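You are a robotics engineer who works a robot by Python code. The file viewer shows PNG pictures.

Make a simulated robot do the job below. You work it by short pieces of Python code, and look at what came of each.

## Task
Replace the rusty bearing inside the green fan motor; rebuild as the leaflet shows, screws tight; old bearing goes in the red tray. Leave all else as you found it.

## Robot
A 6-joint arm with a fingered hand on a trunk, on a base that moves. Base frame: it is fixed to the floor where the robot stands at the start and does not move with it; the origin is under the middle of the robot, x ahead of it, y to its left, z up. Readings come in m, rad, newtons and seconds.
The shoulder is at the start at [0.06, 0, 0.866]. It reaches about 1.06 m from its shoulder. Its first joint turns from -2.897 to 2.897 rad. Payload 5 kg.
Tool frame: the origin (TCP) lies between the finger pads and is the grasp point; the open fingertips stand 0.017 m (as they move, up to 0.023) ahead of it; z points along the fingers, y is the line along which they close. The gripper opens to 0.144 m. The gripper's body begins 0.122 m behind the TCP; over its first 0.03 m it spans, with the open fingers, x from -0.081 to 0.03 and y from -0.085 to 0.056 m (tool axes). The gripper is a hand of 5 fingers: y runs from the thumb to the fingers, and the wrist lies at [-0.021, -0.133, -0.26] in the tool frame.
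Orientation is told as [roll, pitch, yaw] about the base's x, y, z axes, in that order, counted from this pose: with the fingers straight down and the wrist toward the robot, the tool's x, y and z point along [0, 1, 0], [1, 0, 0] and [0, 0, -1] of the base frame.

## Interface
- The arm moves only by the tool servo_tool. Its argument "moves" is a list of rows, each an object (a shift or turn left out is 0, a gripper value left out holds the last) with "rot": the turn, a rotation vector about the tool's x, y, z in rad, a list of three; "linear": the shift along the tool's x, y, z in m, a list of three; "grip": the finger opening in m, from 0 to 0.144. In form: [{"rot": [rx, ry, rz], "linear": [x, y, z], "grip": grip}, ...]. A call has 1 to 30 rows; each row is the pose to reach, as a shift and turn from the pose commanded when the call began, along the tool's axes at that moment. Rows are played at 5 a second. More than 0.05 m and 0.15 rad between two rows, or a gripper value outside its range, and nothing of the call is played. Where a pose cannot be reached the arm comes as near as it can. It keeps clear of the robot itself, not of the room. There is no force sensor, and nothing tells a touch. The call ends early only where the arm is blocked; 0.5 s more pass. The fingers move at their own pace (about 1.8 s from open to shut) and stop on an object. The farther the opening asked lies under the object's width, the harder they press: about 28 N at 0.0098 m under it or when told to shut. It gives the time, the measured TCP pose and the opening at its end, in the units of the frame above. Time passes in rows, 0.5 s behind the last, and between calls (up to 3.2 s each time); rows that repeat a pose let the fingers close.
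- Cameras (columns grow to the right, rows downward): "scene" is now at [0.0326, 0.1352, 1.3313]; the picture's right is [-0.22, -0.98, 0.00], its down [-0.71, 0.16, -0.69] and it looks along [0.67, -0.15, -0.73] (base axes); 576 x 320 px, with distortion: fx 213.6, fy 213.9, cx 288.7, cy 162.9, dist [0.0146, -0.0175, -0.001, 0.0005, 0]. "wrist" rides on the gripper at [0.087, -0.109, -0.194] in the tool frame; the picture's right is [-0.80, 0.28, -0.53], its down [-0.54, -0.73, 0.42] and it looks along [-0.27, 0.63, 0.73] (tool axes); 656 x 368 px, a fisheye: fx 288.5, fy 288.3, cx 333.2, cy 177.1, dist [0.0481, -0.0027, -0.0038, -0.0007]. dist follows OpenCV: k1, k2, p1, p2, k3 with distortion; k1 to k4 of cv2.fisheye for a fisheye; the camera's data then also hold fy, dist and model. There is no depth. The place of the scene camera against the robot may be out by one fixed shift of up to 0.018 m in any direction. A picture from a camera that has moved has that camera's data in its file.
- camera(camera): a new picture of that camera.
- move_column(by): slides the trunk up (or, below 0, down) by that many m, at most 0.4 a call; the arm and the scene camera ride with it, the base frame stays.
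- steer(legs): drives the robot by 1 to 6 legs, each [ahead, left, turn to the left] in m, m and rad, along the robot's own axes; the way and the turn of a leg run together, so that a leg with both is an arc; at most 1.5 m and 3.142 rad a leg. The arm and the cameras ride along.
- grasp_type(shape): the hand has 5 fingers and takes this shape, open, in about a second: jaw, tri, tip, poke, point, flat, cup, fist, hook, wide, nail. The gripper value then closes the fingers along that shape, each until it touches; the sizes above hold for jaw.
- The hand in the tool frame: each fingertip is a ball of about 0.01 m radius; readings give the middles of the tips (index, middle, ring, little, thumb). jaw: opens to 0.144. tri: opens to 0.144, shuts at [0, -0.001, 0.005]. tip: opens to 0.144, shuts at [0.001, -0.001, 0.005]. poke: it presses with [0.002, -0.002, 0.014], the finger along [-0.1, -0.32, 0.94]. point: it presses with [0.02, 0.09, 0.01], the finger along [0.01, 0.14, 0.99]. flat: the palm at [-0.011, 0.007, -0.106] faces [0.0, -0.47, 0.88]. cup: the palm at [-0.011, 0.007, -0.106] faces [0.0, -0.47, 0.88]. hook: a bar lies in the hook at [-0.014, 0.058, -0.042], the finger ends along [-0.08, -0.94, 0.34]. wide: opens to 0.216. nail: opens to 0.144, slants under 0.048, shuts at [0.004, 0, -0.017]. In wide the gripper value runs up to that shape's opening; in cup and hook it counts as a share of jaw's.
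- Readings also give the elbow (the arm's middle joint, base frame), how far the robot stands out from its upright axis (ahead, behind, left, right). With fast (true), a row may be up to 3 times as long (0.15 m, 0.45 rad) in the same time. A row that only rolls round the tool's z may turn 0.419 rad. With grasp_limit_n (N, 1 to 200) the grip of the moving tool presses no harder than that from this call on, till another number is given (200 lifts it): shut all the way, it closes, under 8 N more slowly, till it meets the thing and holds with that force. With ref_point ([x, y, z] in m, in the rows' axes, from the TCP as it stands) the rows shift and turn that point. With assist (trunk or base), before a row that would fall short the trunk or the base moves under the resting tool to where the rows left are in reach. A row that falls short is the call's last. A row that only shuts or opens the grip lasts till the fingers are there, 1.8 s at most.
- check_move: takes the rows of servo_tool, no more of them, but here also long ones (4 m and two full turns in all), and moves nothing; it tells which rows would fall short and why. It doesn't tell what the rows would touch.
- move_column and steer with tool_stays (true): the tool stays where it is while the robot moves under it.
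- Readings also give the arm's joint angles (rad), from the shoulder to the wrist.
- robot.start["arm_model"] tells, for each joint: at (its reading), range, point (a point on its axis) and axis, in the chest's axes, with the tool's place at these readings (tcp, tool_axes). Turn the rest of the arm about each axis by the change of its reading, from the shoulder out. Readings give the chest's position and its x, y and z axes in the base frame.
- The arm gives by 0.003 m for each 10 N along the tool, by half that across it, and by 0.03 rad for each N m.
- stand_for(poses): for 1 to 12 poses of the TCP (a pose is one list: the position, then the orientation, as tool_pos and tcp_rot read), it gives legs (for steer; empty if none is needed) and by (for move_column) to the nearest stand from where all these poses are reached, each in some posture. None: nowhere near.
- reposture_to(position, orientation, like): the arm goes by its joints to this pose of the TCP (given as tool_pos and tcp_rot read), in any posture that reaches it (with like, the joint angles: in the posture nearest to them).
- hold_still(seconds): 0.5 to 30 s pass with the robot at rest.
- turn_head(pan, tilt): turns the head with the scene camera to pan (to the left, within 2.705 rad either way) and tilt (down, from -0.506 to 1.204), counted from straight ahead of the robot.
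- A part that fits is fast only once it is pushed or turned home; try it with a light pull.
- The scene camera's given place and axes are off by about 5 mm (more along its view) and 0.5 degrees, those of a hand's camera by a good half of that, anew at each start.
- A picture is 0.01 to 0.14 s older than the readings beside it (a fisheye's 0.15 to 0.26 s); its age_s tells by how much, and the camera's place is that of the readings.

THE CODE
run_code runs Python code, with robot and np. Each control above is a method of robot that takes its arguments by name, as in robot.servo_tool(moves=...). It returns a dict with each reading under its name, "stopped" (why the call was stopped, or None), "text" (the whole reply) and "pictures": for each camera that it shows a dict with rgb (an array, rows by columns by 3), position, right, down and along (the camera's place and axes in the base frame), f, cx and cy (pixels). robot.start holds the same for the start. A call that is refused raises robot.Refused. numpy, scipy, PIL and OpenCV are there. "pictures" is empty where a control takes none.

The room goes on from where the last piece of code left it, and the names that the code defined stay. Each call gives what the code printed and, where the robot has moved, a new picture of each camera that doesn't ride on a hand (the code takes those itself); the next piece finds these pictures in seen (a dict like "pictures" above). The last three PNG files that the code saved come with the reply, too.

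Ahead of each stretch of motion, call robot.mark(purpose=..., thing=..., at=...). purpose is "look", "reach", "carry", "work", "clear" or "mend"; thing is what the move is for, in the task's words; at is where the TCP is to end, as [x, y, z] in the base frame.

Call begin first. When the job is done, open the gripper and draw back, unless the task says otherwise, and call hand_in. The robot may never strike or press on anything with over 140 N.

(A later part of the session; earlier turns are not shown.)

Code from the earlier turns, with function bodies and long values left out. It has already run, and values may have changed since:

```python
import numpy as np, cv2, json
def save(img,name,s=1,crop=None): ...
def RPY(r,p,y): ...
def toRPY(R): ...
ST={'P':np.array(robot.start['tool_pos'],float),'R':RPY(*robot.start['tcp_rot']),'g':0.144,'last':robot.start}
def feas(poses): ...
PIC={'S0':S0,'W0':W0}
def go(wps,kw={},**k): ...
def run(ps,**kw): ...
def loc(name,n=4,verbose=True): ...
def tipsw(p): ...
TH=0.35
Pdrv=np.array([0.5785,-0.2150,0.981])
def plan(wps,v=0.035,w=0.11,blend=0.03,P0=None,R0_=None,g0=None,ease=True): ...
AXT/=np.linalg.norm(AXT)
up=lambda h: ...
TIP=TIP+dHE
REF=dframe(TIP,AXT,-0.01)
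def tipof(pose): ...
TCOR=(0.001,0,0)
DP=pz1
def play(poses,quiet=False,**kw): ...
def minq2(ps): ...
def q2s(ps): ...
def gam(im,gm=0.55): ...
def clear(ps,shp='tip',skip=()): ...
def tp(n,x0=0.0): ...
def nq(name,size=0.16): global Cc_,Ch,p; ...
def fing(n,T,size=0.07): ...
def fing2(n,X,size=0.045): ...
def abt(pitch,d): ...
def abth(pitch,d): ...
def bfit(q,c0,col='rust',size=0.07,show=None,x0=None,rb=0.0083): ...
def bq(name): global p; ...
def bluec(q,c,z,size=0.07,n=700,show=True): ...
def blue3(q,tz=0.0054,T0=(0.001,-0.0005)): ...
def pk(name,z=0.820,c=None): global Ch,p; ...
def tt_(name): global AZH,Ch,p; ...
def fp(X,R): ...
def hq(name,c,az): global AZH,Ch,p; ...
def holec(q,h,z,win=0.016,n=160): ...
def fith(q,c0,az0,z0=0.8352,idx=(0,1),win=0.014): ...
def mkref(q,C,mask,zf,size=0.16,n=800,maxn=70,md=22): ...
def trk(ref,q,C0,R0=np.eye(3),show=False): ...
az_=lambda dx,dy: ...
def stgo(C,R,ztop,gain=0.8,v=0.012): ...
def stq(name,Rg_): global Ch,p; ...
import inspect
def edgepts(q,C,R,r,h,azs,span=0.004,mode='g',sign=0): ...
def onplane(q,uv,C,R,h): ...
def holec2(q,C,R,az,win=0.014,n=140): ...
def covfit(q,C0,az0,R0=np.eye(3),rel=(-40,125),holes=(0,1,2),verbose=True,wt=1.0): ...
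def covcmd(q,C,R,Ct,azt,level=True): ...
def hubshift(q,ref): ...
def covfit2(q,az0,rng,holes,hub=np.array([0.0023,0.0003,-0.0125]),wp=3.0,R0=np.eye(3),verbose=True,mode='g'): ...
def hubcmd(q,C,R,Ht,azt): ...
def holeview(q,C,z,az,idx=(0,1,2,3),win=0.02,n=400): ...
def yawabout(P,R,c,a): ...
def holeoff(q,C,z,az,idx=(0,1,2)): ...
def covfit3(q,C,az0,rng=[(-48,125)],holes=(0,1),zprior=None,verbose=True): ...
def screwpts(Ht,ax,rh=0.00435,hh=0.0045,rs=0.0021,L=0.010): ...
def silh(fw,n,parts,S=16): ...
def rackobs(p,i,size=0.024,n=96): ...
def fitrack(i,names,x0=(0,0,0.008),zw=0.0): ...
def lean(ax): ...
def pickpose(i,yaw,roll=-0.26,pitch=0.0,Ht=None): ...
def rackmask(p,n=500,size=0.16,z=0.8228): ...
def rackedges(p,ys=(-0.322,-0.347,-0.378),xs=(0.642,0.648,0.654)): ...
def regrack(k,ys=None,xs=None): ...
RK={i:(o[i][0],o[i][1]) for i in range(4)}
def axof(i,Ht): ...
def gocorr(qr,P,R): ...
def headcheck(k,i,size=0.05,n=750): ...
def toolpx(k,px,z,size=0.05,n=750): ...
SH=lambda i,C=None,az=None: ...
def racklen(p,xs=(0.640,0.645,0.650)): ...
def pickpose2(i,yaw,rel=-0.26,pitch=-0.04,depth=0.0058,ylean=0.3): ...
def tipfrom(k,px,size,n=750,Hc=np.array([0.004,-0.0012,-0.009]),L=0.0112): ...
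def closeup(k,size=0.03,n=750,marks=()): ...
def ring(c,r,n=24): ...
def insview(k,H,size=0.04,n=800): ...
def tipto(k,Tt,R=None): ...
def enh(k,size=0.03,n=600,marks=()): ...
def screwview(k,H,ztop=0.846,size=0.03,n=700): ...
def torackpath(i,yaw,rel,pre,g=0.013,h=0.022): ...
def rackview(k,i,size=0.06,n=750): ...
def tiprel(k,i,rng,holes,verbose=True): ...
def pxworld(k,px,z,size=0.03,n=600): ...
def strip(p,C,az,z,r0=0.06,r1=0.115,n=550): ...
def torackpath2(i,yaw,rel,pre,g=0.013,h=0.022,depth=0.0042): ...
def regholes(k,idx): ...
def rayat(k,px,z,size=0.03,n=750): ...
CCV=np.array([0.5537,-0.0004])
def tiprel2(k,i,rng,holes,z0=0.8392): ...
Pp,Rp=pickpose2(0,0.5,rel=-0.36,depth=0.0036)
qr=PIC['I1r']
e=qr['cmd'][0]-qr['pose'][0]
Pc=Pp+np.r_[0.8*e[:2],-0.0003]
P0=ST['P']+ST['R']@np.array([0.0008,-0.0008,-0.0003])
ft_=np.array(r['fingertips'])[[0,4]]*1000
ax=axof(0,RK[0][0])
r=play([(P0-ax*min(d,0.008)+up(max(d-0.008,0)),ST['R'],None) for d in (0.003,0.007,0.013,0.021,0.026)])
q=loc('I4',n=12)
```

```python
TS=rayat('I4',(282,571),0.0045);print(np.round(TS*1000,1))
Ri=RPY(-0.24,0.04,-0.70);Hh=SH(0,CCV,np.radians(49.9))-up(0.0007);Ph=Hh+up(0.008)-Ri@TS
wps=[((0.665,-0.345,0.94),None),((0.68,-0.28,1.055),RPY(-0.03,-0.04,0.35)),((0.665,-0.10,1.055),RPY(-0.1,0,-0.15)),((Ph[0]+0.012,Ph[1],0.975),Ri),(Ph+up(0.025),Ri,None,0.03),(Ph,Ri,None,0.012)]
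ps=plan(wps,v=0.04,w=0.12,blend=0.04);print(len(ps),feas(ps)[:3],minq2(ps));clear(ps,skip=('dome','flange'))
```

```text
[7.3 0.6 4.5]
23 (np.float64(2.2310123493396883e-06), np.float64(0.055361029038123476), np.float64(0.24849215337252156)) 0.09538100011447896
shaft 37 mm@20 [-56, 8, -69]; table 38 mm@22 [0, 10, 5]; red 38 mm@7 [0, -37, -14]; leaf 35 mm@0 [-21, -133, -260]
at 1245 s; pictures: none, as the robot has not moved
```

```python
r=run(ps);q=loc('I5',n=24);print(np.round(q['tips'][[0,4]]*1000,1))
T=q['pose'][0]+q['pose'][1]@TS;print(np.round((T-Hh)*1000,2))
save(np.hstack([enh('I5',n=600,marks=[(ring(Hh,0.0027),(255,0,0)),(ring(T,0.002),(255,255,0))]),enh('I5',n=600)]),'a.png');save(gam(q['rgb'],0.7),'b.png',2)
```

```text
t 1250.5 pos [0.6116, 0.0698, 0.8538] rot [-0.241, 0.044, -0.7] w 0.0019 | err mm [-0.5  0.4  0.9] mrad [2. 4. 0.] stopped None
I5 36 pose [0.6109 0.0697 0.8532] [-0.2407  0.0406 -0.7026] vs cmd [-1.1  0.3  0.3] [-0.1  0.9 -2.6]
[[  5.8   9.3 -16. ]
 [  3.6 -13.1 -18. ]]
[-1.13  0.27  8.26]
at 1250 s; pictures: scene, a.png, b.png
```

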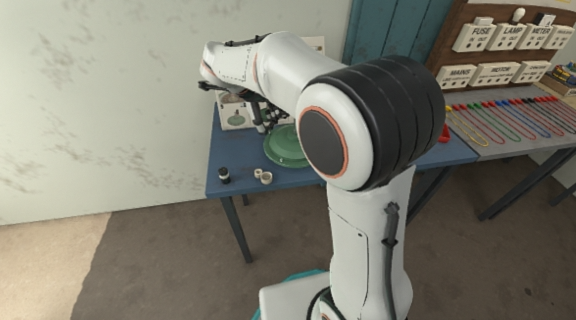

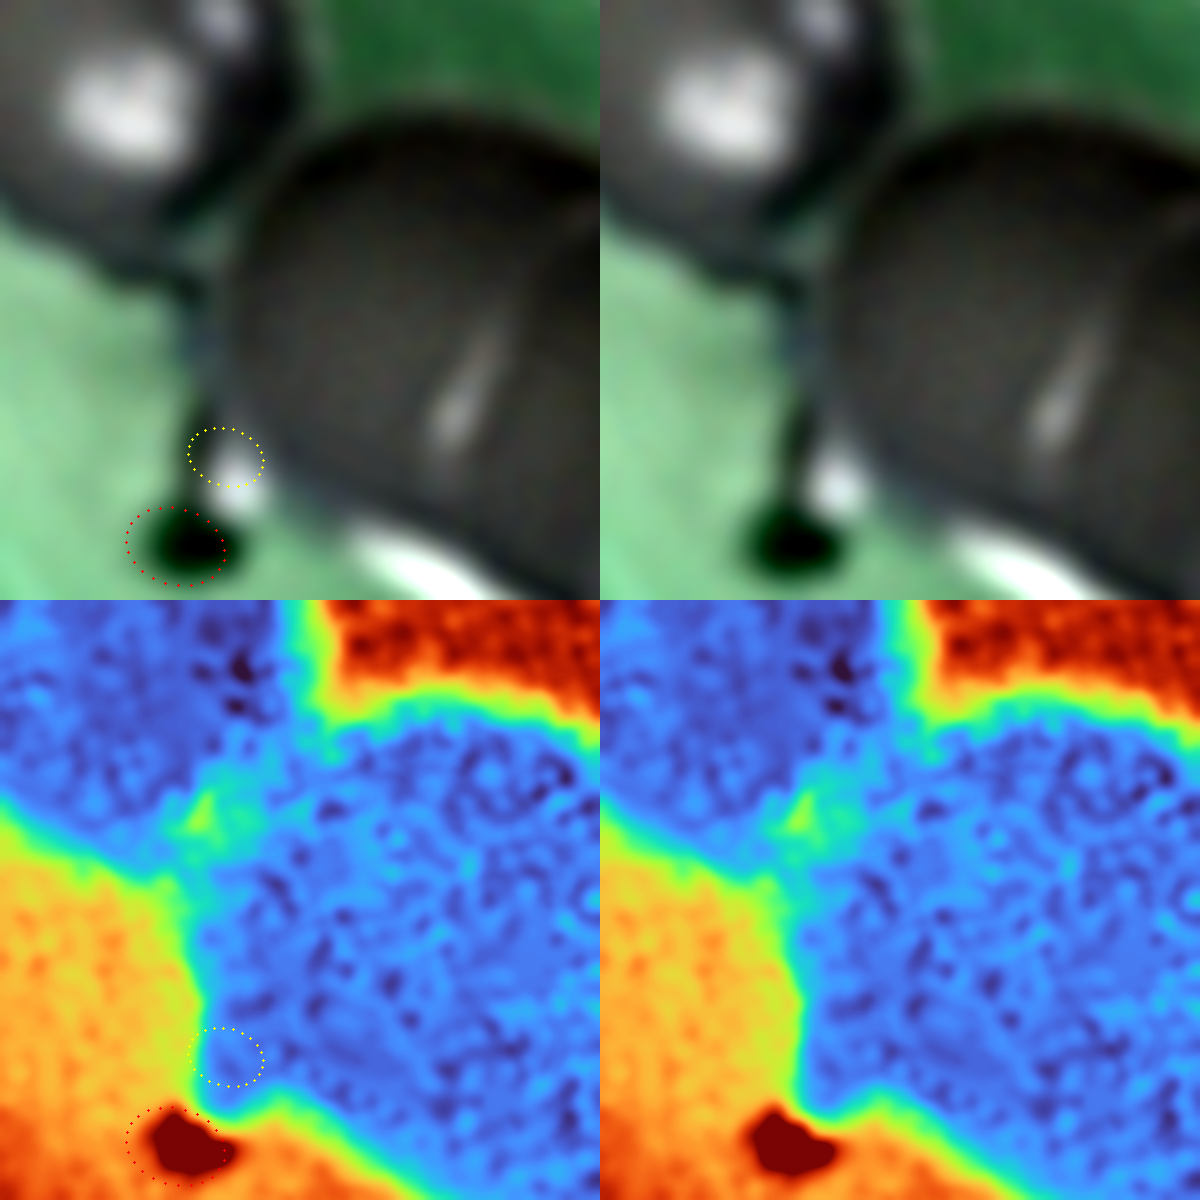

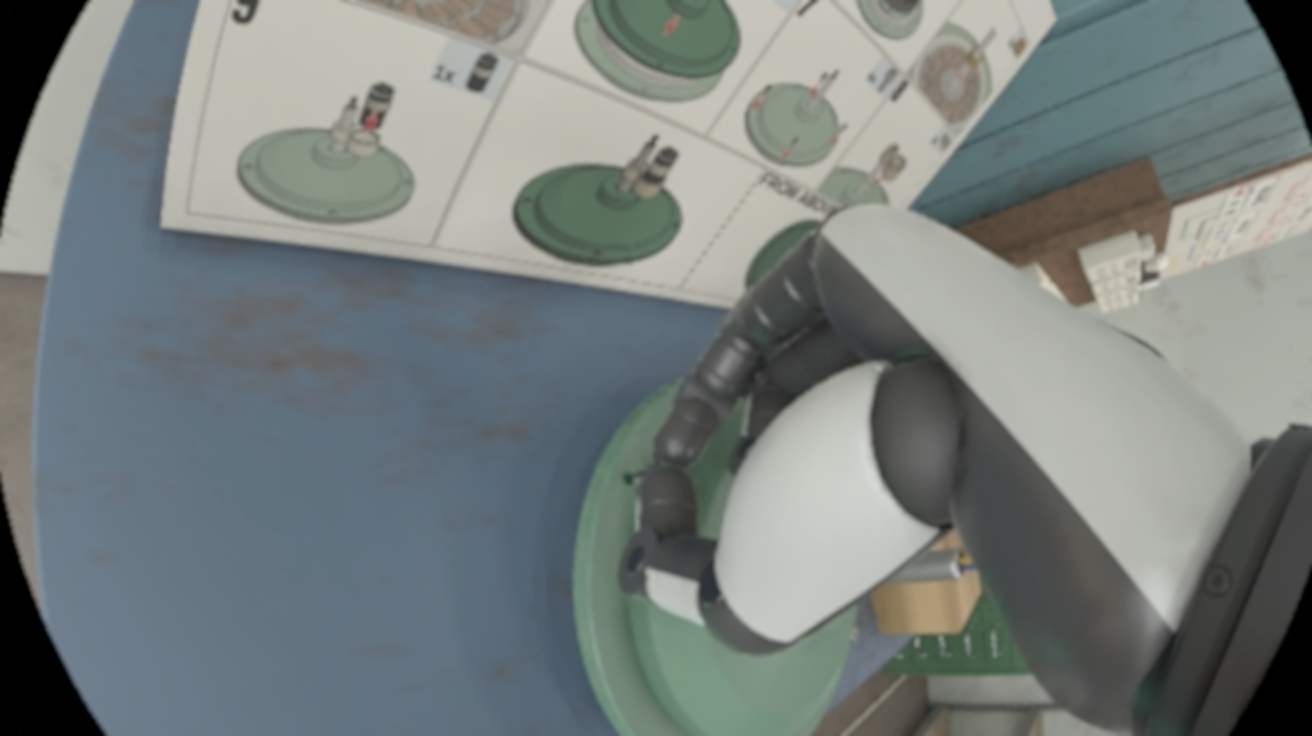

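```python
TS=toolpx('I5',(228,488),0.0045,0.03,600);print(np.round(TS*1000,1))
Hd=pxworld('I5',(194,545),0.8388);T=q['pose'][0]+q['pose'][1]@TS;d=Hd-q['position'];d/=-d[2];print(np.round(Hd,4),np.round((T-Hd)*1000,2),d)
P1=ST['P']+(Hd-d*0.003-T);print(np.round((P1-ST['P'])*1000,1))
r=go([(P1,None,None,0.003)]);q=loc('I6',n=24);T=q['pose'][0]+q['pose'][1]@TS;print(np.round(q['tips'][[0,4]]*1000,1),np.round((T-Hd)*1000,2))
save(np.hstack([enh('I6',n=600,marks=[(ring(Hd,0.0027),(255,0,0)),(ring(T,0.002),(255,255,0))]),enh('I6',n=600)]),'a.png')
```

```text
[ 8.4 -1.1  4.5]
[0.6152 0.0734 0.8388] [-0.72  2.6   8.07] [-0.0272 -0.8698 -1.    ]
[ 0.8  0.  -5.1]
t 1251.4 pos [0.6113, 0.0683, 0.8479] rot [-0.243, 0.044, -0.702] w 0.0019 | err mm [-1.6 -1.1  0. ] mrad [ 0.  5. -2.] stopped None
I6 36 pose [0.6111 0.0692 0.8484] [-0.2413  0.041  -0.7026] vs cmd [-1.7 -0.2  0.6] [-0.3  1.6 -2.6]
[[  5.8   9.3 -16. ]
 [  3.6 -13.1 -18. ]] [-0.52  2.08  3.29]
at 1251 s; pictures: scene, a.png
```

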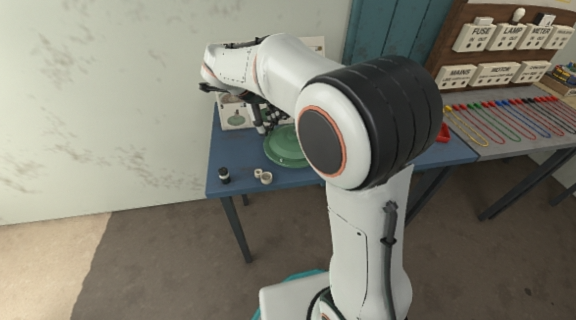

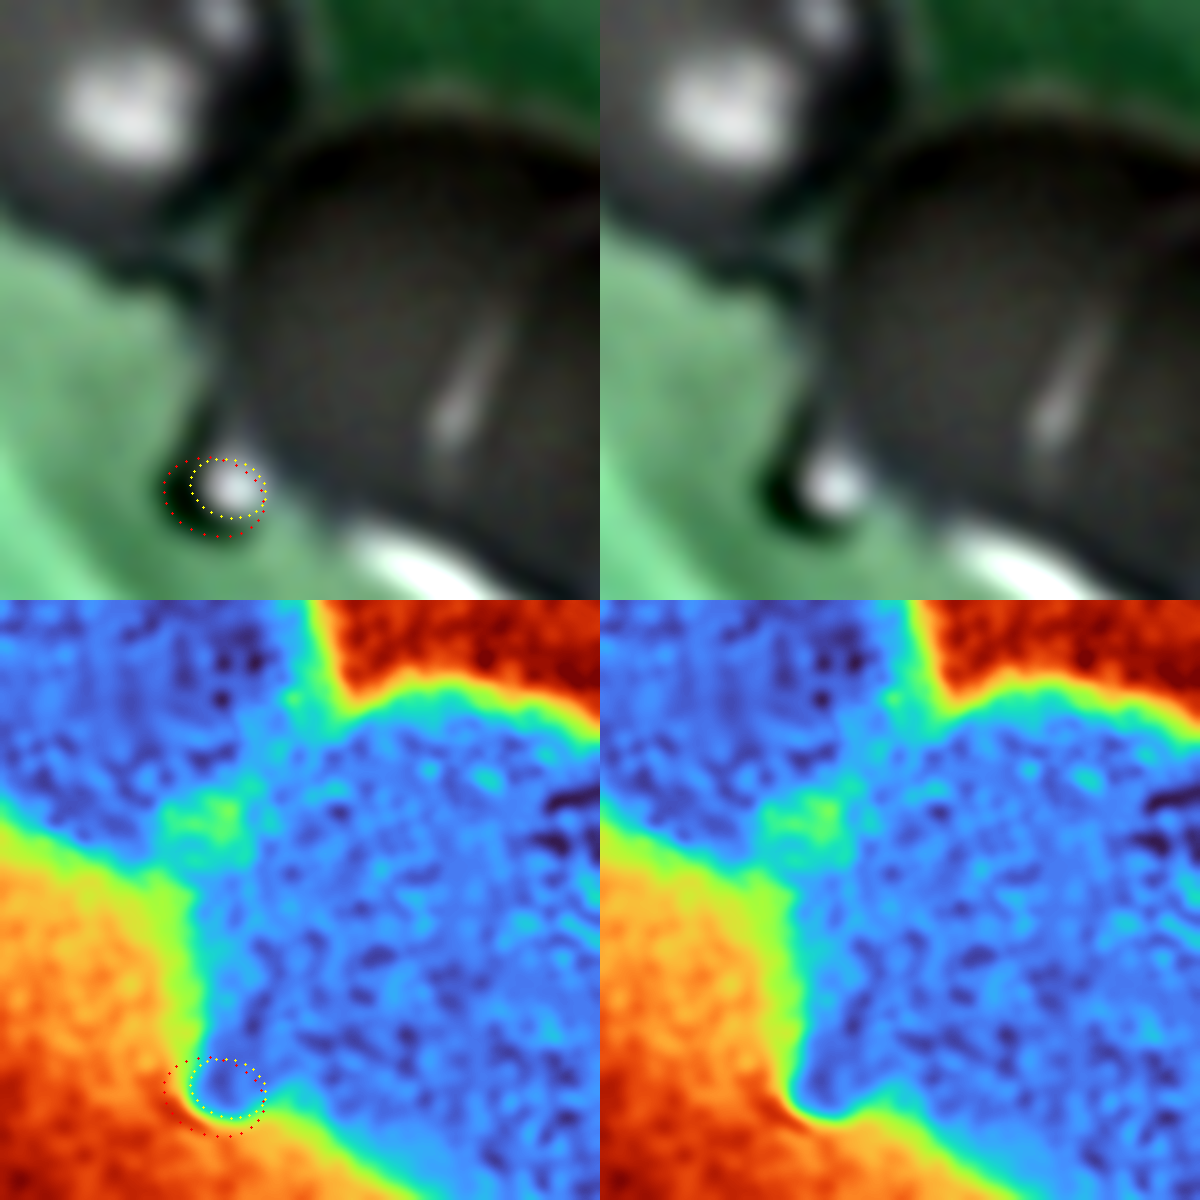

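```python
P0=ST['P'].copy();R_=ST['R']
rows=[(0.6,0.6,-0.2),(0.6,-0.4,-1.5),(0.6,-1.5,-2.8),(0.6,-2.1,-4.0),(0.6,-2.3,-5.2)]
r=play([(P0+np.array(v)*1e-3,R_,None) for v in rows])
q=loc('I7',n=24);T=q['pose'][0]+q['pose'][1]@TS;print(np.round(q['tips'][[0,4]]*1000,1),np.round((T-Hd)*1000,2))
save(np.hstack([enh('I7',n=600,marks=[(ring(Hd,0.0027),(255,0,0))]),enh('I7',n=600)]),'a.png')
```

```text
t 1252.8 pos [0.6116, 0.0673, 0.8425] rot [-0.243, 0.044, -0.7] w 0.0022 | err mm [-1.9  0.2 -0.2] mrad [0. 5. 0.] stopped None
I7 34 pose [0.6121 0.0671 0.8434] [-0.2409  0.0416 -0.7026] vs cmd [-1.4  0.   0.7] [ 0.3  1.8 -2.5]
[[  5.8   9.3 -16. ]
 [  3.6 -13.1 -18. ]] [ 0.45  0.06 -1.76]
at 1253 s; pictures: scene, a.png
```

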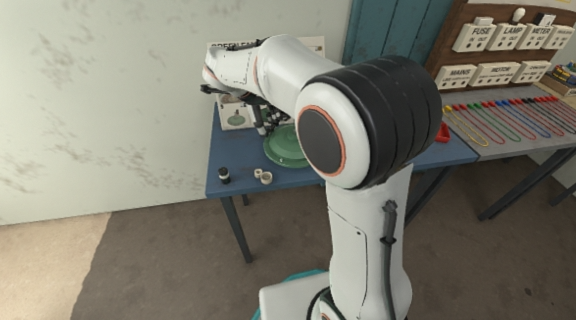

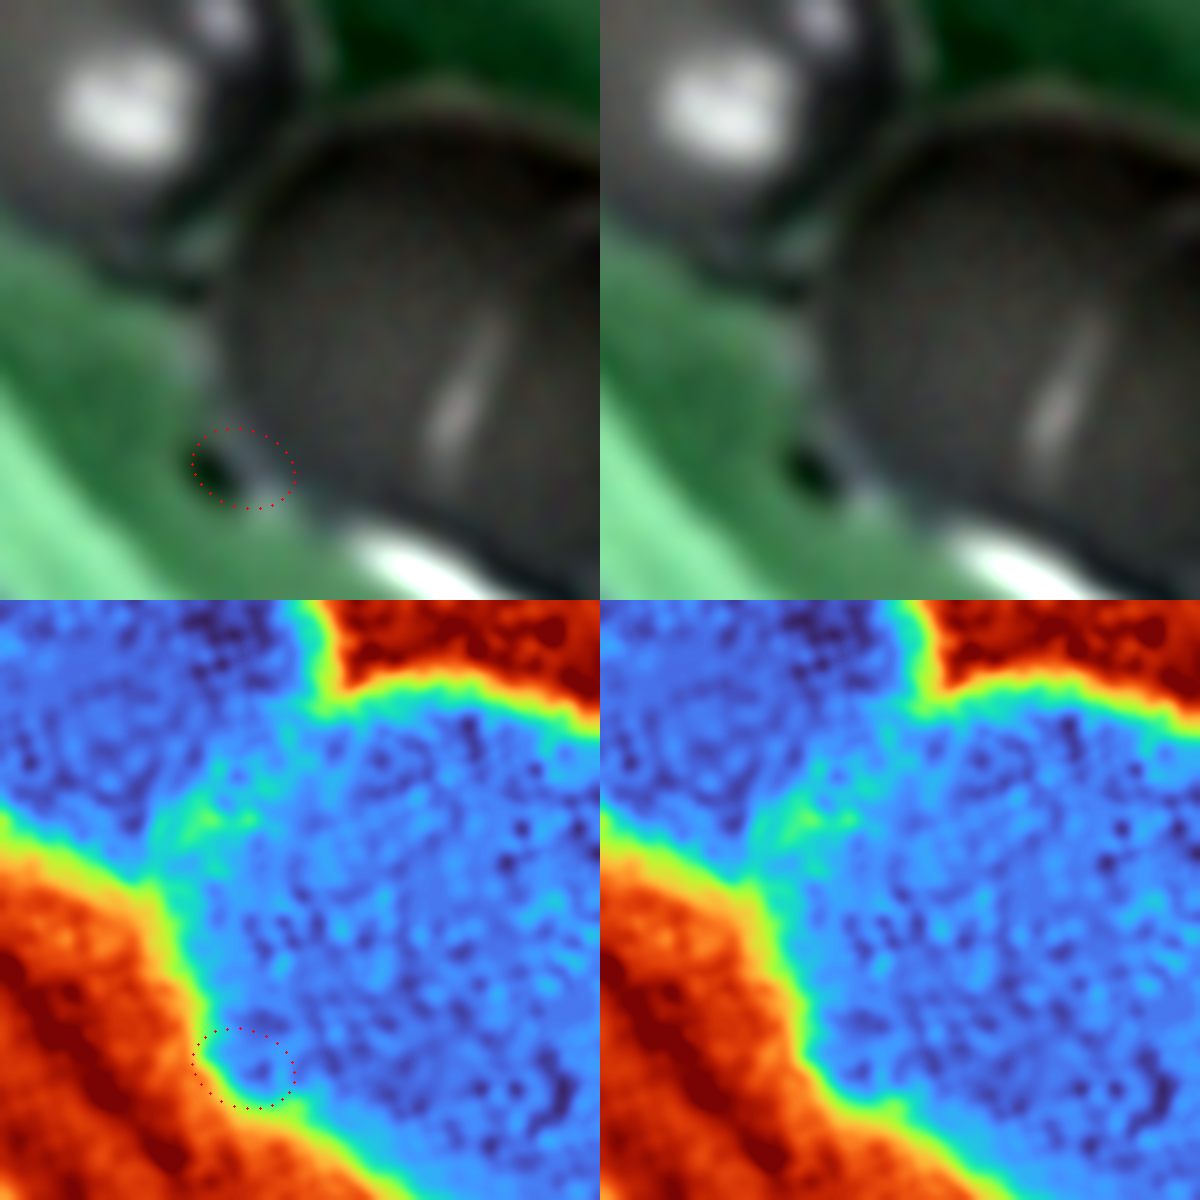

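```python
P0=ST['P'].copy();R_=ST['R']
rows=[(-0.1,0.4,-1.0),(-0.2,0.8,-2.0),(-0.2,1.0,-3.1),(-0.2,1.0,-4.0)]
r=play([(P0+np.array(v)*1e-3,R_,None) for v in rows])
q=loc('I8',n=24);T=q['pose'][0]+q['pose'][1]@TS;print(np.round(q['tips'][[0,4]]*1000,1),np.round((T-Hd)*1000,2))
save(np.hstack([enh('I8',n=600,marks=[(ring(Hd,0.0027),(255,0,0))]),enh('I8',n=600)])[:600],'a.png')
```

```text
t 1253.9 pos [0.6117, 0.0678, 0.8398] rot [-0.242, 0.042, -0.702] w 0.0022 | err mm [-1.6 -0.3  1.1] mrad [-0.  3. -2.] stopped None
I8 35 pose [0.6125 0.0679 0.8398] [-0.2404  0.0402 -0.7025] vs cmd [-0.8 -0.2  1.1] [-0.2  0.4 -2.5]
[[  5.8   9.3 -16. ]
 [  2.5 -13.1 -17.1]] [ 0.83  0.88 -5.35]
at 1254 s; pictures: scene, a.png
```

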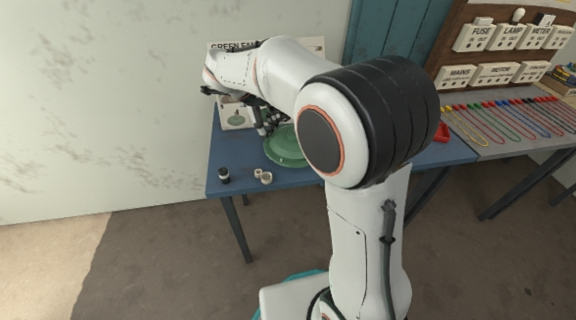

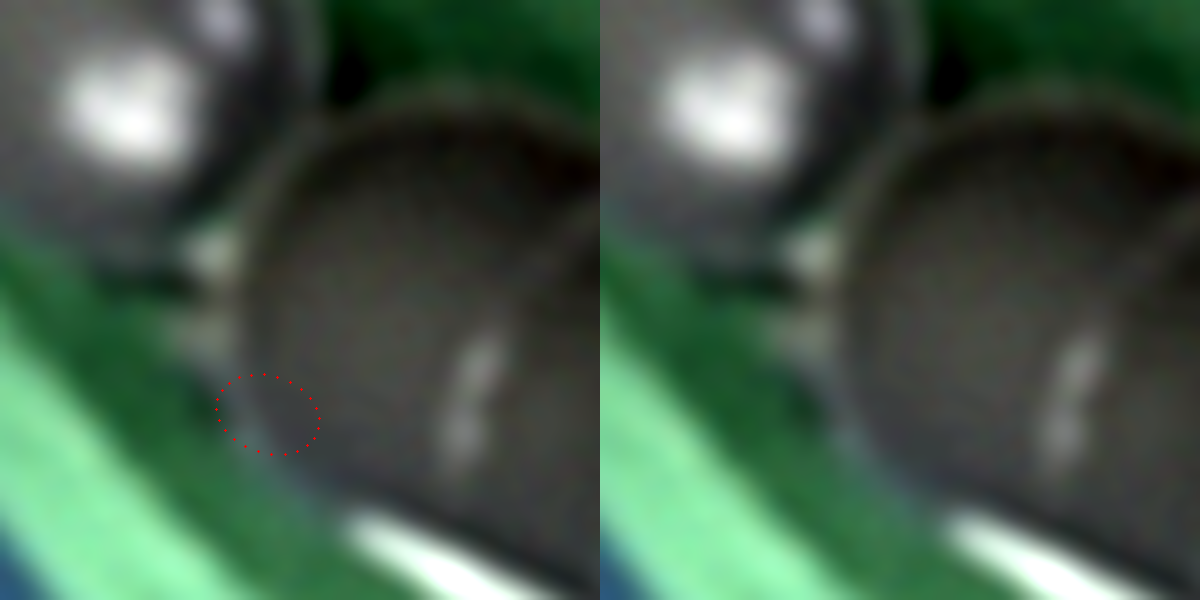

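```python
P0=ST['P'].copy();R_=ST['R']
robot.mark(purpose='clear',thing='screw (in the top cover)',at=[float(v) for v in P0+up(0.03)])
r=play([(P0+up(0.0),R_,0.006),(P0+up(0.001),R_,0.012),(P0+up(0.005),R_,0.013),(P0+up(0.013),R_,0.013),(P0+up(0.023),R_,0.013),(P0+up(0.029),R_,0.013)])
q=loc('I9',n=8);save(screwview('I9',Hd,0.847),'a.png')
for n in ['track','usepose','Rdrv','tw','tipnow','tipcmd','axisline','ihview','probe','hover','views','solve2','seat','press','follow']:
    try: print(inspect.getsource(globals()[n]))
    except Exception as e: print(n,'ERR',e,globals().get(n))
print(TIP,AXT,TCOR,Pdrv);print(type(DP),type(REF))
```

```text
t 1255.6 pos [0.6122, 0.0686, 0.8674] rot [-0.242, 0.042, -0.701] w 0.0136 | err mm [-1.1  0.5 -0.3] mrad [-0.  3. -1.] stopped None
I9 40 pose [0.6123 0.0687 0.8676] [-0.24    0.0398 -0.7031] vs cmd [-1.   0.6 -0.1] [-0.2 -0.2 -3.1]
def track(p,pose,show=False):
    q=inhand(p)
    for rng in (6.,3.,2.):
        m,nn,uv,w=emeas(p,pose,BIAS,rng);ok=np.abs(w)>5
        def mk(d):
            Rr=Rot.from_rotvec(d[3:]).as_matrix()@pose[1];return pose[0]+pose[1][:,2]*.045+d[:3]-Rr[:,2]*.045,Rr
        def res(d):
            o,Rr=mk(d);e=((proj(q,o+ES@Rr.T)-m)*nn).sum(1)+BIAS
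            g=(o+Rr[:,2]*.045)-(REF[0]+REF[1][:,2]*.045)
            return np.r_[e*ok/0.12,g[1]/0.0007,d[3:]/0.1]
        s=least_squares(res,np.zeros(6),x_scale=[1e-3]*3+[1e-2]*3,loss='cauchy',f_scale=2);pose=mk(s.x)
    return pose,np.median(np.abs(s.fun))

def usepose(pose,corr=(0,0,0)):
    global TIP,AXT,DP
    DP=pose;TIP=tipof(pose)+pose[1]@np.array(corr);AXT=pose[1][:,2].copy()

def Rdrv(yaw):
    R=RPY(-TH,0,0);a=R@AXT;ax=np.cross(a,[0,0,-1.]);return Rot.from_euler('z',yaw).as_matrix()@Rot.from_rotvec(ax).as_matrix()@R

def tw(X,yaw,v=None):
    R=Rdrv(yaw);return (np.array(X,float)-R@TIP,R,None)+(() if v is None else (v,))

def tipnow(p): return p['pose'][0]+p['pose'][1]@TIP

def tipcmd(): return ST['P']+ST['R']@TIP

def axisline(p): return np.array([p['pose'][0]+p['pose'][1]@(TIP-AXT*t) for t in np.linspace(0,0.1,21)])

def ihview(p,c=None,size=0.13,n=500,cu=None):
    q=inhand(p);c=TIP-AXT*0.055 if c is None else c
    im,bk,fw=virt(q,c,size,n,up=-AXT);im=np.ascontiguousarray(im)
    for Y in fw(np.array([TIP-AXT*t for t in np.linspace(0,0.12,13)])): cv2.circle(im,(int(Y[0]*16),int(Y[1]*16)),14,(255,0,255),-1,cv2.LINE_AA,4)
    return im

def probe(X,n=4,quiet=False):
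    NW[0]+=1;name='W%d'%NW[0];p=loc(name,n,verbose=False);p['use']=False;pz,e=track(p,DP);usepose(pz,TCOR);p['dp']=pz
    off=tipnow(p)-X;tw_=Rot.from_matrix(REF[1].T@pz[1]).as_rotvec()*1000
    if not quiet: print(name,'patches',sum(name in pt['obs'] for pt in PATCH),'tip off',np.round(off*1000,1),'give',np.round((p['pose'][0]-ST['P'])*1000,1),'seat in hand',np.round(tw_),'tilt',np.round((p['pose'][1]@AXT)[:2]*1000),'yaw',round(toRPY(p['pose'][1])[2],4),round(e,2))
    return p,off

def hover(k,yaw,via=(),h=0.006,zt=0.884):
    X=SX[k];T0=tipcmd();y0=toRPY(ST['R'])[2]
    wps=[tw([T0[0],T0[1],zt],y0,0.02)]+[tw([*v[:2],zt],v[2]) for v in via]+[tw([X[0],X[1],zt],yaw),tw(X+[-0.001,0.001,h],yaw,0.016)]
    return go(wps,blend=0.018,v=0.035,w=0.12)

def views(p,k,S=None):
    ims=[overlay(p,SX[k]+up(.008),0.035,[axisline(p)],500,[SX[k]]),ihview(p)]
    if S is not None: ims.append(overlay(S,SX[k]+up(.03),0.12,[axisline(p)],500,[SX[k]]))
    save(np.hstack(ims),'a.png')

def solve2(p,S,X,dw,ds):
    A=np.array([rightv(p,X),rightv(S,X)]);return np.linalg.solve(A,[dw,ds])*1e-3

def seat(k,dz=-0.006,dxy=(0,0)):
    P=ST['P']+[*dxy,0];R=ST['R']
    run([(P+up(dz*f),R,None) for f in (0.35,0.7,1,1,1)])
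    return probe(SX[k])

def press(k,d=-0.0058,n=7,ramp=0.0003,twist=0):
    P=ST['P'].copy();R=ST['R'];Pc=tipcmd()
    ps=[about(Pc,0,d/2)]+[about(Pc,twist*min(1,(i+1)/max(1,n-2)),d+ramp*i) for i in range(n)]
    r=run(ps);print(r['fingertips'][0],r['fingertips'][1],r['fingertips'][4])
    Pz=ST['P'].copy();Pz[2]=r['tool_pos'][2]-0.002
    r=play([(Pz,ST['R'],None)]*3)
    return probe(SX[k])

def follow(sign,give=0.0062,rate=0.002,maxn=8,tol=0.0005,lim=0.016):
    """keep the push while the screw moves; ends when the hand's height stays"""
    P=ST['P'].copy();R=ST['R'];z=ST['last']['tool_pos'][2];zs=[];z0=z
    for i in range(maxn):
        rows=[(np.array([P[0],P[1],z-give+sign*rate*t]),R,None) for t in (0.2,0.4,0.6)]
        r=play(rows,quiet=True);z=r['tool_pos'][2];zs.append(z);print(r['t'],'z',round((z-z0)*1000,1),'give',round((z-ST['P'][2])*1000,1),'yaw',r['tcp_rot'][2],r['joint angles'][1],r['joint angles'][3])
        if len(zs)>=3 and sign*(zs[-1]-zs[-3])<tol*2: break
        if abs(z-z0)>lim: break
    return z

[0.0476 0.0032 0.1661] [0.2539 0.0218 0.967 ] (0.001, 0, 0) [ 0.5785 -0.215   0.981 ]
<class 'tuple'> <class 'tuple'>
at 1256 s; pictures: scene, a.png
```

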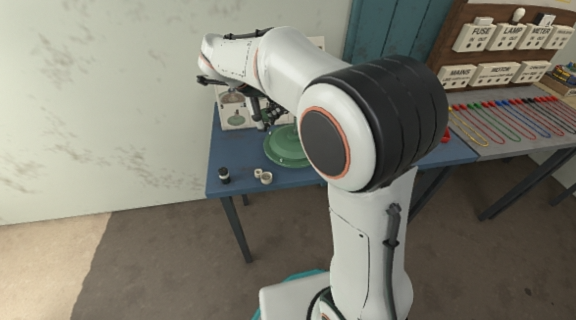

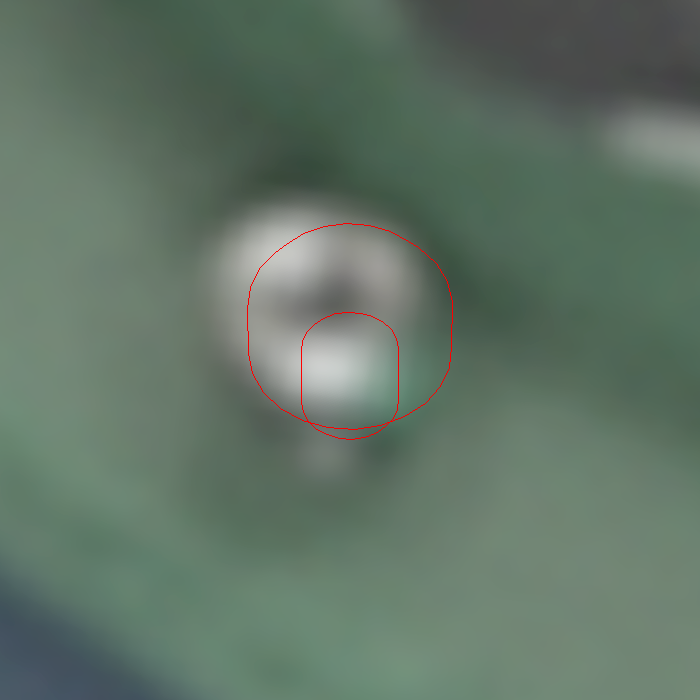

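```python
ks=list(PIC)
for k in ks[:ks.index('R1')]:
    p=PIC[k]
    if 'cmd' in p and k!='W1':
        P,R=p['cmd'];t=P+R@(tipof(p['dp']) if 'dp' in p else TIP)
        print(k,np.round(P,4),np.round(toRPY(R),2),'tip',np.round(t,3),'w',np.round((p['tips'][0,1]-p['tips'][4,1])*1000),'dz',np.round((p['tcp'][2]-P[2])*1000,1))
print(TH,REF,tipof(REF))
```

```text
ip [ 0.544 -0.022  0.777] w 41.0 dz 1.5
W5 [ 0.5322 -0.0681  0.973 ] [ 0.   -0.   -0.18] tip [ 0.544 -0.022  0.807] w 40.0 dz 0.2
W6 [0.466  0.237  0.8475] [ 0.  -0.  -0.5] tip [0.492 0.277 0.681] w 41.0 dz 2.5
W7 [0.466 0.237 0.834] [ 0.  -0.  -0.5] tip [0.492 0.277 0.668] w 73.0 dz 1.2
W8 [ 0.533 -0.066  1.   ] [ 0.   -0.   -0.18] tip [ 0.545 -0.02   0.834] w 77.0 dz 0.0
W9 [ 0.5378 -0.0342  0.9195] [ 0. -0. -0.] tip [0.541 0.013 0.753] w 67.0 dz 1.7
W10 [ 0.5378 -0.0342  0.9172] [ 0. -0. -0.] tip [0.541 0.013 0.751] w 34.0 dz 1.3
W11 [ 0.5378 -0.0342  0.9372] [ 0. -0. -0.] tip [0.541 0.013 0.771] w 34.0 dz 0.7
W12 [0.47   0.14   0.8265] [ 0.  -0.  -0.6] tip [0.5   0.178 0.66 ] w 35.0 dz 1.1
W13 [0.47   0.14   0.8165] [ 0.  -0.  -0.6] tip [0.5   0.178 0.65 ] w 68.0 dz 0.5
W14 [ 0.58  -0.217  1.07 ] [-0.35 -0.    0.  ] tip [ 0.583 -0.229  0.898] w 90.0 dz -0.3
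W15 [ 0.5785 -0.215   0.981 ] [-0.35 -0.    0.13] tip [ 0.583 -0.227  0.809] w 77.0 dz 1.3
W16 [ 0.5785 -0.215   0.981 ] [-0.35 -0.    0.13] tip [ 0.583 -0.227  0.809] w 57.0 dz 1.6
W17 [ 0.5785 -0.215   1.066 ] [-0.35 -0.    0.13] tip [ 0.583 -0.227  0.894] w 57.0 dz 1.2
W18 [0.6192 0.0208 1.026 ] [-0.36 -0.   -0.3 ] tip [0.618 0.007 0.854] w 56.0 dz 0.8
W19 [0.6186 0.0237 1.018 ] [-0.36 -0.   -0.3 ] tip [0.618 0.01  0.846] w 56.0 dz 1.7
W20 [0.6186 0.0237 1.015 ] [-0.36 -0.   -0.3 ] tip [0.618 0.01  0.843] w 56.0 dz 2.3
W21 [0.6186 0.0237 1.015 ] [-0.36 -0.   -0.3 ] tip [0.618 0.01  0.843] w 56.0 dz 2.2
W22 [0.6192 0.0243 1.012 ] [-0.36 -0.   -0.3 ] tip [0.618 0.01  0.84 ] w 56.0 dz 5.1
W23 [0.5708 0.3362 0.8652] [-0.36 -0.   -0.06] tip [0.573 0.322 0.693] w 57.0 dz -0.4
W24 [0.5698 0.3174 0.8652] [-0.36 -0.   -0.06] tip [0.572 0.304 0.693] w 57.0 dz -0.8
W25 [0.6189 0.0237 1.026 ] [-0.36 -0.   -0.3 ] tip [0.618 0.01  0.854] w 56.0 dz 0.9
W26 [0.6198 0.0267 1.0145] [-0.36 -0.   -0.3 ] tip [0.619 0.013 0.842] w 56.0 dz 2.8
W27 [0.6198 0.0267 1.0145] [-0.36 -0.   -0.3 ] tip [0.619 0.013 0.842] w 56.0 dz 1.7
W28 [0.6198 0.0259 1.011 ] [-0.36 -0.   -0.3 ] tip [0.619 0.012 0.839] w 57.0 dz 5.4
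W29 [0.6198 0.0259 1.011 ] [-0.36 -0.   -0.3 ] tip [0.619 0.012 0.839] w 57.0 dz 5.4
W30 [0.6198 0.0259 1.029 ] [-0.36 -0.   -0.3 ] tip [0.619 0.012 0.857] w 56.0 dz 0.5
W31 [0.3812 0.0492 0.8652] [-0.36 -0.   -1.62] tip [0.367 0.047 0.693] w 55.0 dz 0.4
W32 [0.3997 0.0492 0.8652] [-0.36 -0.   -1.62] tip [0.386 0.047 0.693] w 56.0 dz 1.0
W33 [0.4042 0.0492 0.8652] [-0.36 -0.   -1.62] tip [0.39  0.047 0.693] w 56.0 dz 1.7
W34 [0.6199 0.0234 1.033 ] [-0.36 -0.   -0.3 ] tip [0.619 0.009 0.861] w 56.0 dz -0.2
W35 [0.6202 0.0238 1.0219] [-0.31  0.01 -0.3 ] tip [0.619 0.019 0.849] w 56.0 dz 0.4
W36 [0.619  0.0238 1.0149] [-0.31  0.01 -0.3 ] tip [0.618 0.019 0.842] w 56.0 dz 4.0
W41 [0.6206 0.0229 1.0192] [-0.31  0.01 -0.3 ] tip [0.621 0.023 0.844] w 56.0 dz 0.6
W42 [0.619  0.0231 1.0187] [-0.31  0.01 -0.3 ] tip [0.62  0.022 0.843] w 56.0 dz 1.2
W43 [0.6188 0.0234 1.0132] [-0.31  0.01 -0.3 ] tip [0.619 0.023 0.839] w 55.0 dz 2.4
W44 [0.6188 0.0234 1.0132] [-0.31  0.01 -0.3 ] tip [0.62  0.022 0.839] w 59.0 dz 3.3
W45 [0.6188 0.0229 1.0132] [-0.31  0.01 -0.3 ] tip [0.621 0.021 0.84 ] w 59.0 dz 0.5
W46 [0.6189 0.0227 1.0107] [-0.31  0.01 -0.1 ] tip [0.62  0.021 0.837] w 59.0 dz 3.3
W47 [0.6192 0.0224 1.0132] [-0.31  0.01  0.2 ] tip [0.622 0.019 0.84 ] w 59.0 dz 2.9
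W48 [0.6192 0.0224 1.0157] [-0.31  0.01  0.2 ] tip [0.621 0.02  0.842] w 59.0 dz 2.2
W49 [0.6197 0.0219 1.0457] [-0.31  0.01  0.2 ] tip [0.621 0.022 0.872] w 59.0 dz -0.2
W50 [0.6184 0.0205 1.0197] [-0.31  0.01  0.2 ] tip [0.62  0.021 0.847] w 59.0 dz 2.2
W51 [0.6184 0.0199 1.0142] [-0.31  0.01  0.2 ] tip [0.62  0.02  0.842] w 58.0 dz 2.9
W52 [0.6184 0.0199 1.015 ] [-0.31  0.01  0.2 ] tip [0.62  0.019 0.842] w 58.0 dz 1.8
W53 [0.6184 0.0208 1.037 ] [-0.31  0.01  0.2 ] tip [0.62  0.019 0.864] w 58.0 dz 2.1
W54 [0.4826 0.0407 1.022 ] [-0.28  0.03 -0.55] tip [0.483 0.046 0.848] w 58.0 dz 1.1
W55 [0.4851 0.0397 1.0175] [-0.28  0.03 -0.55] tip [0.486 0.045 0.844] w 58.0 dz 0.8
W56 [0.4851 0.0397 1.0115] [-0.28  0.03 -0.55] tip [0.484 0.044 0.838] w 58.0 dz 3.1
W57 [0.4851 0.0397 1.014 ] [-0.28  0.03 -0.55] tip [0.485 0.044 0.841] w 58.0 dz 3.8
W58 [ 0.4607 -0.0941  1.0227] [-0.28  0.02 -0.55] tip [ 0.462 -0.092  0.849] w 58.0 dz 1.2
W59 [ 0.46   -0.0923  1.0182] [-0.28  0.02 -0.55] tip [ 0.461 -0.09   0.843] w 58.0 dz 0.6
W60 [ 0.46   -0.0923  1.0122] [-0.28  0.02 -0.55] tip [ 0.46  -0.091  0.838] w 59.0 dz 3.2
W61 [ 0.46   -0.0923  1.0142] [-0.28  0.02 -0.55] tip [ 0.46  -0.091  0.84 ] w 59.0 dz 4.1
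W62 [ 0.46   -0.0923  1.0142] [-0.28  0.02 -0.55] tip [ 0.46  -0.091  0.84 ] w 59.0 dz 4.1
W63 [ 0.5961 -0.1155  1.024 ] [-0.27  0.02 -0.4 ] tip [ 0.599 -0.11   0.85 ] w 59.0 dz 3.1
W64 [ 0.5925 -0.1185  1.0195] [-0.27  0.02 -0.4 ] tip [ 0.596 -0.113  0.846] w 59.0 dz 2.8
W65 [ 0.5932 -0.1185  1.012 ] [-0.27  0.02 -0.4 ] tip [ 0.596 -0.114  0.839] w 59.0 dz 4.5
W66 [ 0.5932 -0.1185  1.0142] [-0.27  0.02 -0.4 ] tip [ 0.595 -0.114  0.841] w 58.0 dz 3.5
W67 [ 0.5932 -0.1185  1.0142] [-0.27  0.02 -0.4 ] tip [ 0.595 -0.114  0.841] w 58.0 dz 3.5
W68 [ 0.581  -0.2185  1.0501] [-0.28  0.02  0.27] tip [ 0.579 -0.219  0.877] w 58.0 dz 0.7
W69 [ 0.5803 -0.2151  0.9797] [-0.28  0.02  0.27] tip [ 0.58  -0.217  0.807] w 58.0 dz -0.5
W70 [ 0.5803 -0.2151  0.9797] [-0.28  0.02  0.27] tip [ 0.58  -0.216  0.807] w 78.0 dz -0.1
W71 [ 0.5397 -0.0334  0.8812] [ 0. -0. -0.] tip [0.543 0.014 0.715] w 96.0 dz 2.1
W72 [ 0.5397 -0.0334  0.8792] [ 0. -0. -0.] tip [0.543 0.014 0.713] w 67.0 dz 4.6
W73 [ 0.5397 -0.0334  0.8912] [ 0. -0. -0.] tip [0.543 0.014 0.725] w 48.0 dz 4.5
W74 [ 0.5393 -0.0336  0.8795] [ 0.   -0.03 -0.  ] tip [0.547 0.014 0.714] w 89.0 dz 3.9
W75 [ 0.5393 -0.0336  0.8795] [ 0.   -0.03 -0.  ] tip [0.547 0.014 0.714] w 64.0 dz 3.4
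Wt [ 0.5517 -0.0307  0.9038] [-1.3  -0.    0.25] tip [ 0.591 -0.173  0.813] w 4.0 dz 2.2
W76 [ 0.5405 -0.036   0.985 ] [ 0. -0. -0.] tip [0.544 0.012 0.819] w 81.0 dz -5.4
W77 [ 0.5407 -0.0342  0.8725] [ 0.2 -0.  -0. ] tip [0.544 0.045 0.719] w 86.0 dz 3.3
W78 [ 0.5402 -0.0331  0.8663] [ 0.2  -0.06 -0.  ] tip [0.552 0.047 0.713] w 69.0 dz 3.8
w_now [ 0.54   -0.0331  0.8812] [ 0.   -0.03 -0.  ] tip [0.547 0.015 0.715] w 67.0 dz 2.5
W80 [0.5353 0.0228 0.9154] [-1.1 -0.   0.1] tip [ 0.551 -0.103  0.798] w 164.0 dz 1.9
W81 [ 0.54   -0.0297  0.877 ] [-1.1 -0.   0.1] tip [ 0.556 -0.155  0.759] w 60.0 dz 4.1
W82 [ 0.5413 -0.0461  0.875 ] [-1.1 -0.   0.1] tip [ 0.557 -0.172  0.757] w 82.0 dz 1.9
W83 [ 0.5413 -0.0461  0.875 ] [-1.1 -0.   0.1] tip [ 0.557 -0.172  0.757] w 82.0 dz 2.8
W84 [ 0.5459 -0.0621  0.8818] [-1.42 -0.    0.3 ] tip [ 0.595 -0.211  0.81 ] w 84.0 dz 1.4
W85 [ 0.5456 -0.0612  0.8773] [-1.42 -0.    0.3 ] tip [ 0.595 -0.21   0.805] w 58.0 dz 3.0
W86 [ 0.5456 -0.0612  0.8773] [-1.42 -0.    0.3 ] tip [ 0.595 -0.21   0.805] w 87.0 dz 2.0
W87 [ 0.5456 -0.0647  0.945 ] [ 0.15 -0.    0.1 ] tip [0.542 0.007 0.788] w 163.0 dz 3.1
W88 [ 0.544  -0.0584  0.9179] [ 0.15 -0.    0.1 ] tip [0.54  0.013 0.761] w 164.0 dz 2.2
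W89 [ 0.5488 -0.0644  0.914 ] [-1.3  -0.    0.25] tip [ 0.588 -0.206  0.824] w 73.0 dz 0.7
W90 [0.5527 0.0003 0.9038] [-1.3  -0.    0.25] tip [ 0.592 -0.142  0.813] w 71.0 dz 1.9
W91 [0.5047 0.1018 0.87  ] [-0.1  -0.    0.53] tip [0.492 0.13  0.7  ] w 48.0 dz 1.8
W92 [0.5042 0.0986 0.8425] [-0.1  -0.    0.53] tip [0.491 0.127 0.672] w 44.0 dz 1.9
W93 [0.5042 0.0986 0.8305] [-0.1  -0.    0.53] tip [0.491 0.127 0.66 ] w 44.0 dz 4.3
W94 [0.5042 0.0986 0.8318] [-0.1  -0.    0.53] tip [0.491 0.127 0.662] w 23.0 dz 3.0
W95 [0.5042 0.0986 0.8368] [-0.1  -0.    0.53] tip [0.491 0.127 0.667] w 23.0 dz 1.8
W96 [0.5042 0.0986 0.8548] [-0.1  -0.    0.53] tip [0.491 0.127 0.685] w 23.0 dz 2.2
W98 [0.335 0.19  1.22 ] [ 0.55 -0.    0.5 ] tip [0.277 0.303 1.103] w 23.0 dz 2.0
0.35 (array([-0.0158,  0.001 , -0.04  ]), array([[ 0.9363,  0.0097,  0.3511],
       [-0.01  ,  0.9999, -0.001 ],
       [-0.3511, -0.0026,  0.9363]])) [0.0616 0.0008 0.1664]
at 1256 s; pictures: none, as the robot has not moved
```

```python
ims=[]
for k in ['W14','W16','W17','W23','W24','W25','W31','W33','W70']:
    im=cv2.resize(gam(PIC[k]['rgb'],0.7),None,fx=0.92,fy=0.92,interpolation=cv2.INTER_CUBIC).copy();cv2.putText(im,k,(60,25),0,0.7,(255,0,0),2);ims.append(im)
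save(np.vstack([np.hstack(ims[i:i+3]) for i in (0,3,6)]),'a.png')
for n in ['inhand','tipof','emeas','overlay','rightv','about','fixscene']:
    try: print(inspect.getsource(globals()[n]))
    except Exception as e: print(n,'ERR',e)
for k in ['W54','W60','W67','W68','W69','W70']:
    p=PIC[k];print(k,np.round(p['pose'][0]+p['pose'][1]@tipof(p['dp']),4),np.round(p['pose'][1]@p['dp'][1],3).tolist())
```

```text
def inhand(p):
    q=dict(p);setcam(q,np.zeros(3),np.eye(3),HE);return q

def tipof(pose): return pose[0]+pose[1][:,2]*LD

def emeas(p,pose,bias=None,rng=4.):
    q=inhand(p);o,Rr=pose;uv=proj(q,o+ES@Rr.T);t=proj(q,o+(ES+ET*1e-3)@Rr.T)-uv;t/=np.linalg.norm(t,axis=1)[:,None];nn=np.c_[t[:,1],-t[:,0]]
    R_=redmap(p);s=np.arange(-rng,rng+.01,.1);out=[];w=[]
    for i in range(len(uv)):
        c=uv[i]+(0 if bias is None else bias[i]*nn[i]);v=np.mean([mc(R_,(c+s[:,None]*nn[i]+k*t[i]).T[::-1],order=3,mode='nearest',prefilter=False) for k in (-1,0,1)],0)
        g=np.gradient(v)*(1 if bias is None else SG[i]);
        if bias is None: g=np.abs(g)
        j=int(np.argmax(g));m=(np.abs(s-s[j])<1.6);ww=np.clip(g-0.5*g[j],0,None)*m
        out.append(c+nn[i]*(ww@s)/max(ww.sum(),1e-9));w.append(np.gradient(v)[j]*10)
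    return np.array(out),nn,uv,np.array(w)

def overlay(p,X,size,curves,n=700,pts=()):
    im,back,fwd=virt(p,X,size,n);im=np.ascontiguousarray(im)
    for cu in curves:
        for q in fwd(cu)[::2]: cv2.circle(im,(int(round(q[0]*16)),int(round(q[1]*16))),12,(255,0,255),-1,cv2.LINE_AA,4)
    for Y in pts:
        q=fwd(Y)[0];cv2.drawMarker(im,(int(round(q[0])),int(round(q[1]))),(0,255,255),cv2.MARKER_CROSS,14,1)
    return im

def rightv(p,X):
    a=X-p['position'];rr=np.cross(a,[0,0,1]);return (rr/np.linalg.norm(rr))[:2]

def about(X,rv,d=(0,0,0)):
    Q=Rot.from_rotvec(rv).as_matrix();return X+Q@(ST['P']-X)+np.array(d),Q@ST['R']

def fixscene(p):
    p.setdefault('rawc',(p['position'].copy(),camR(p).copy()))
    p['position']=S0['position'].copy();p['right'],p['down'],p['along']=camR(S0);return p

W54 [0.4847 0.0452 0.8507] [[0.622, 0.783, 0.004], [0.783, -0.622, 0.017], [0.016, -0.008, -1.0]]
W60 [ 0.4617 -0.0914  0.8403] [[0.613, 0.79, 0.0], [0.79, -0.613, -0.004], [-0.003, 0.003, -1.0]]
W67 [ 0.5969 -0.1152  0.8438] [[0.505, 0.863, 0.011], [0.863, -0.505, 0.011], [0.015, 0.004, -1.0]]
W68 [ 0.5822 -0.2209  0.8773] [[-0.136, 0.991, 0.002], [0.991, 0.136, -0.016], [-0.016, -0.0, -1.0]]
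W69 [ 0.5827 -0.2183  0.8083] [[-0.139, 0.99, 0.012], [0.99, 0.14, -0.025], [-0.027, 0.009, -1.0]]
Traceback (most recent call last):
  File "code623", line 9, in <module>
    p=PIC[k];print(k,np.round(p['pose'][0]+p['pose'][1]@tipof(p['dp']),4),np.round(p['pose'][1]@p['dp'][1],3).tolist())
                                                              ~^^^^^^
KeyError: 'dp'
at 1256 s; pictures: a.png
```

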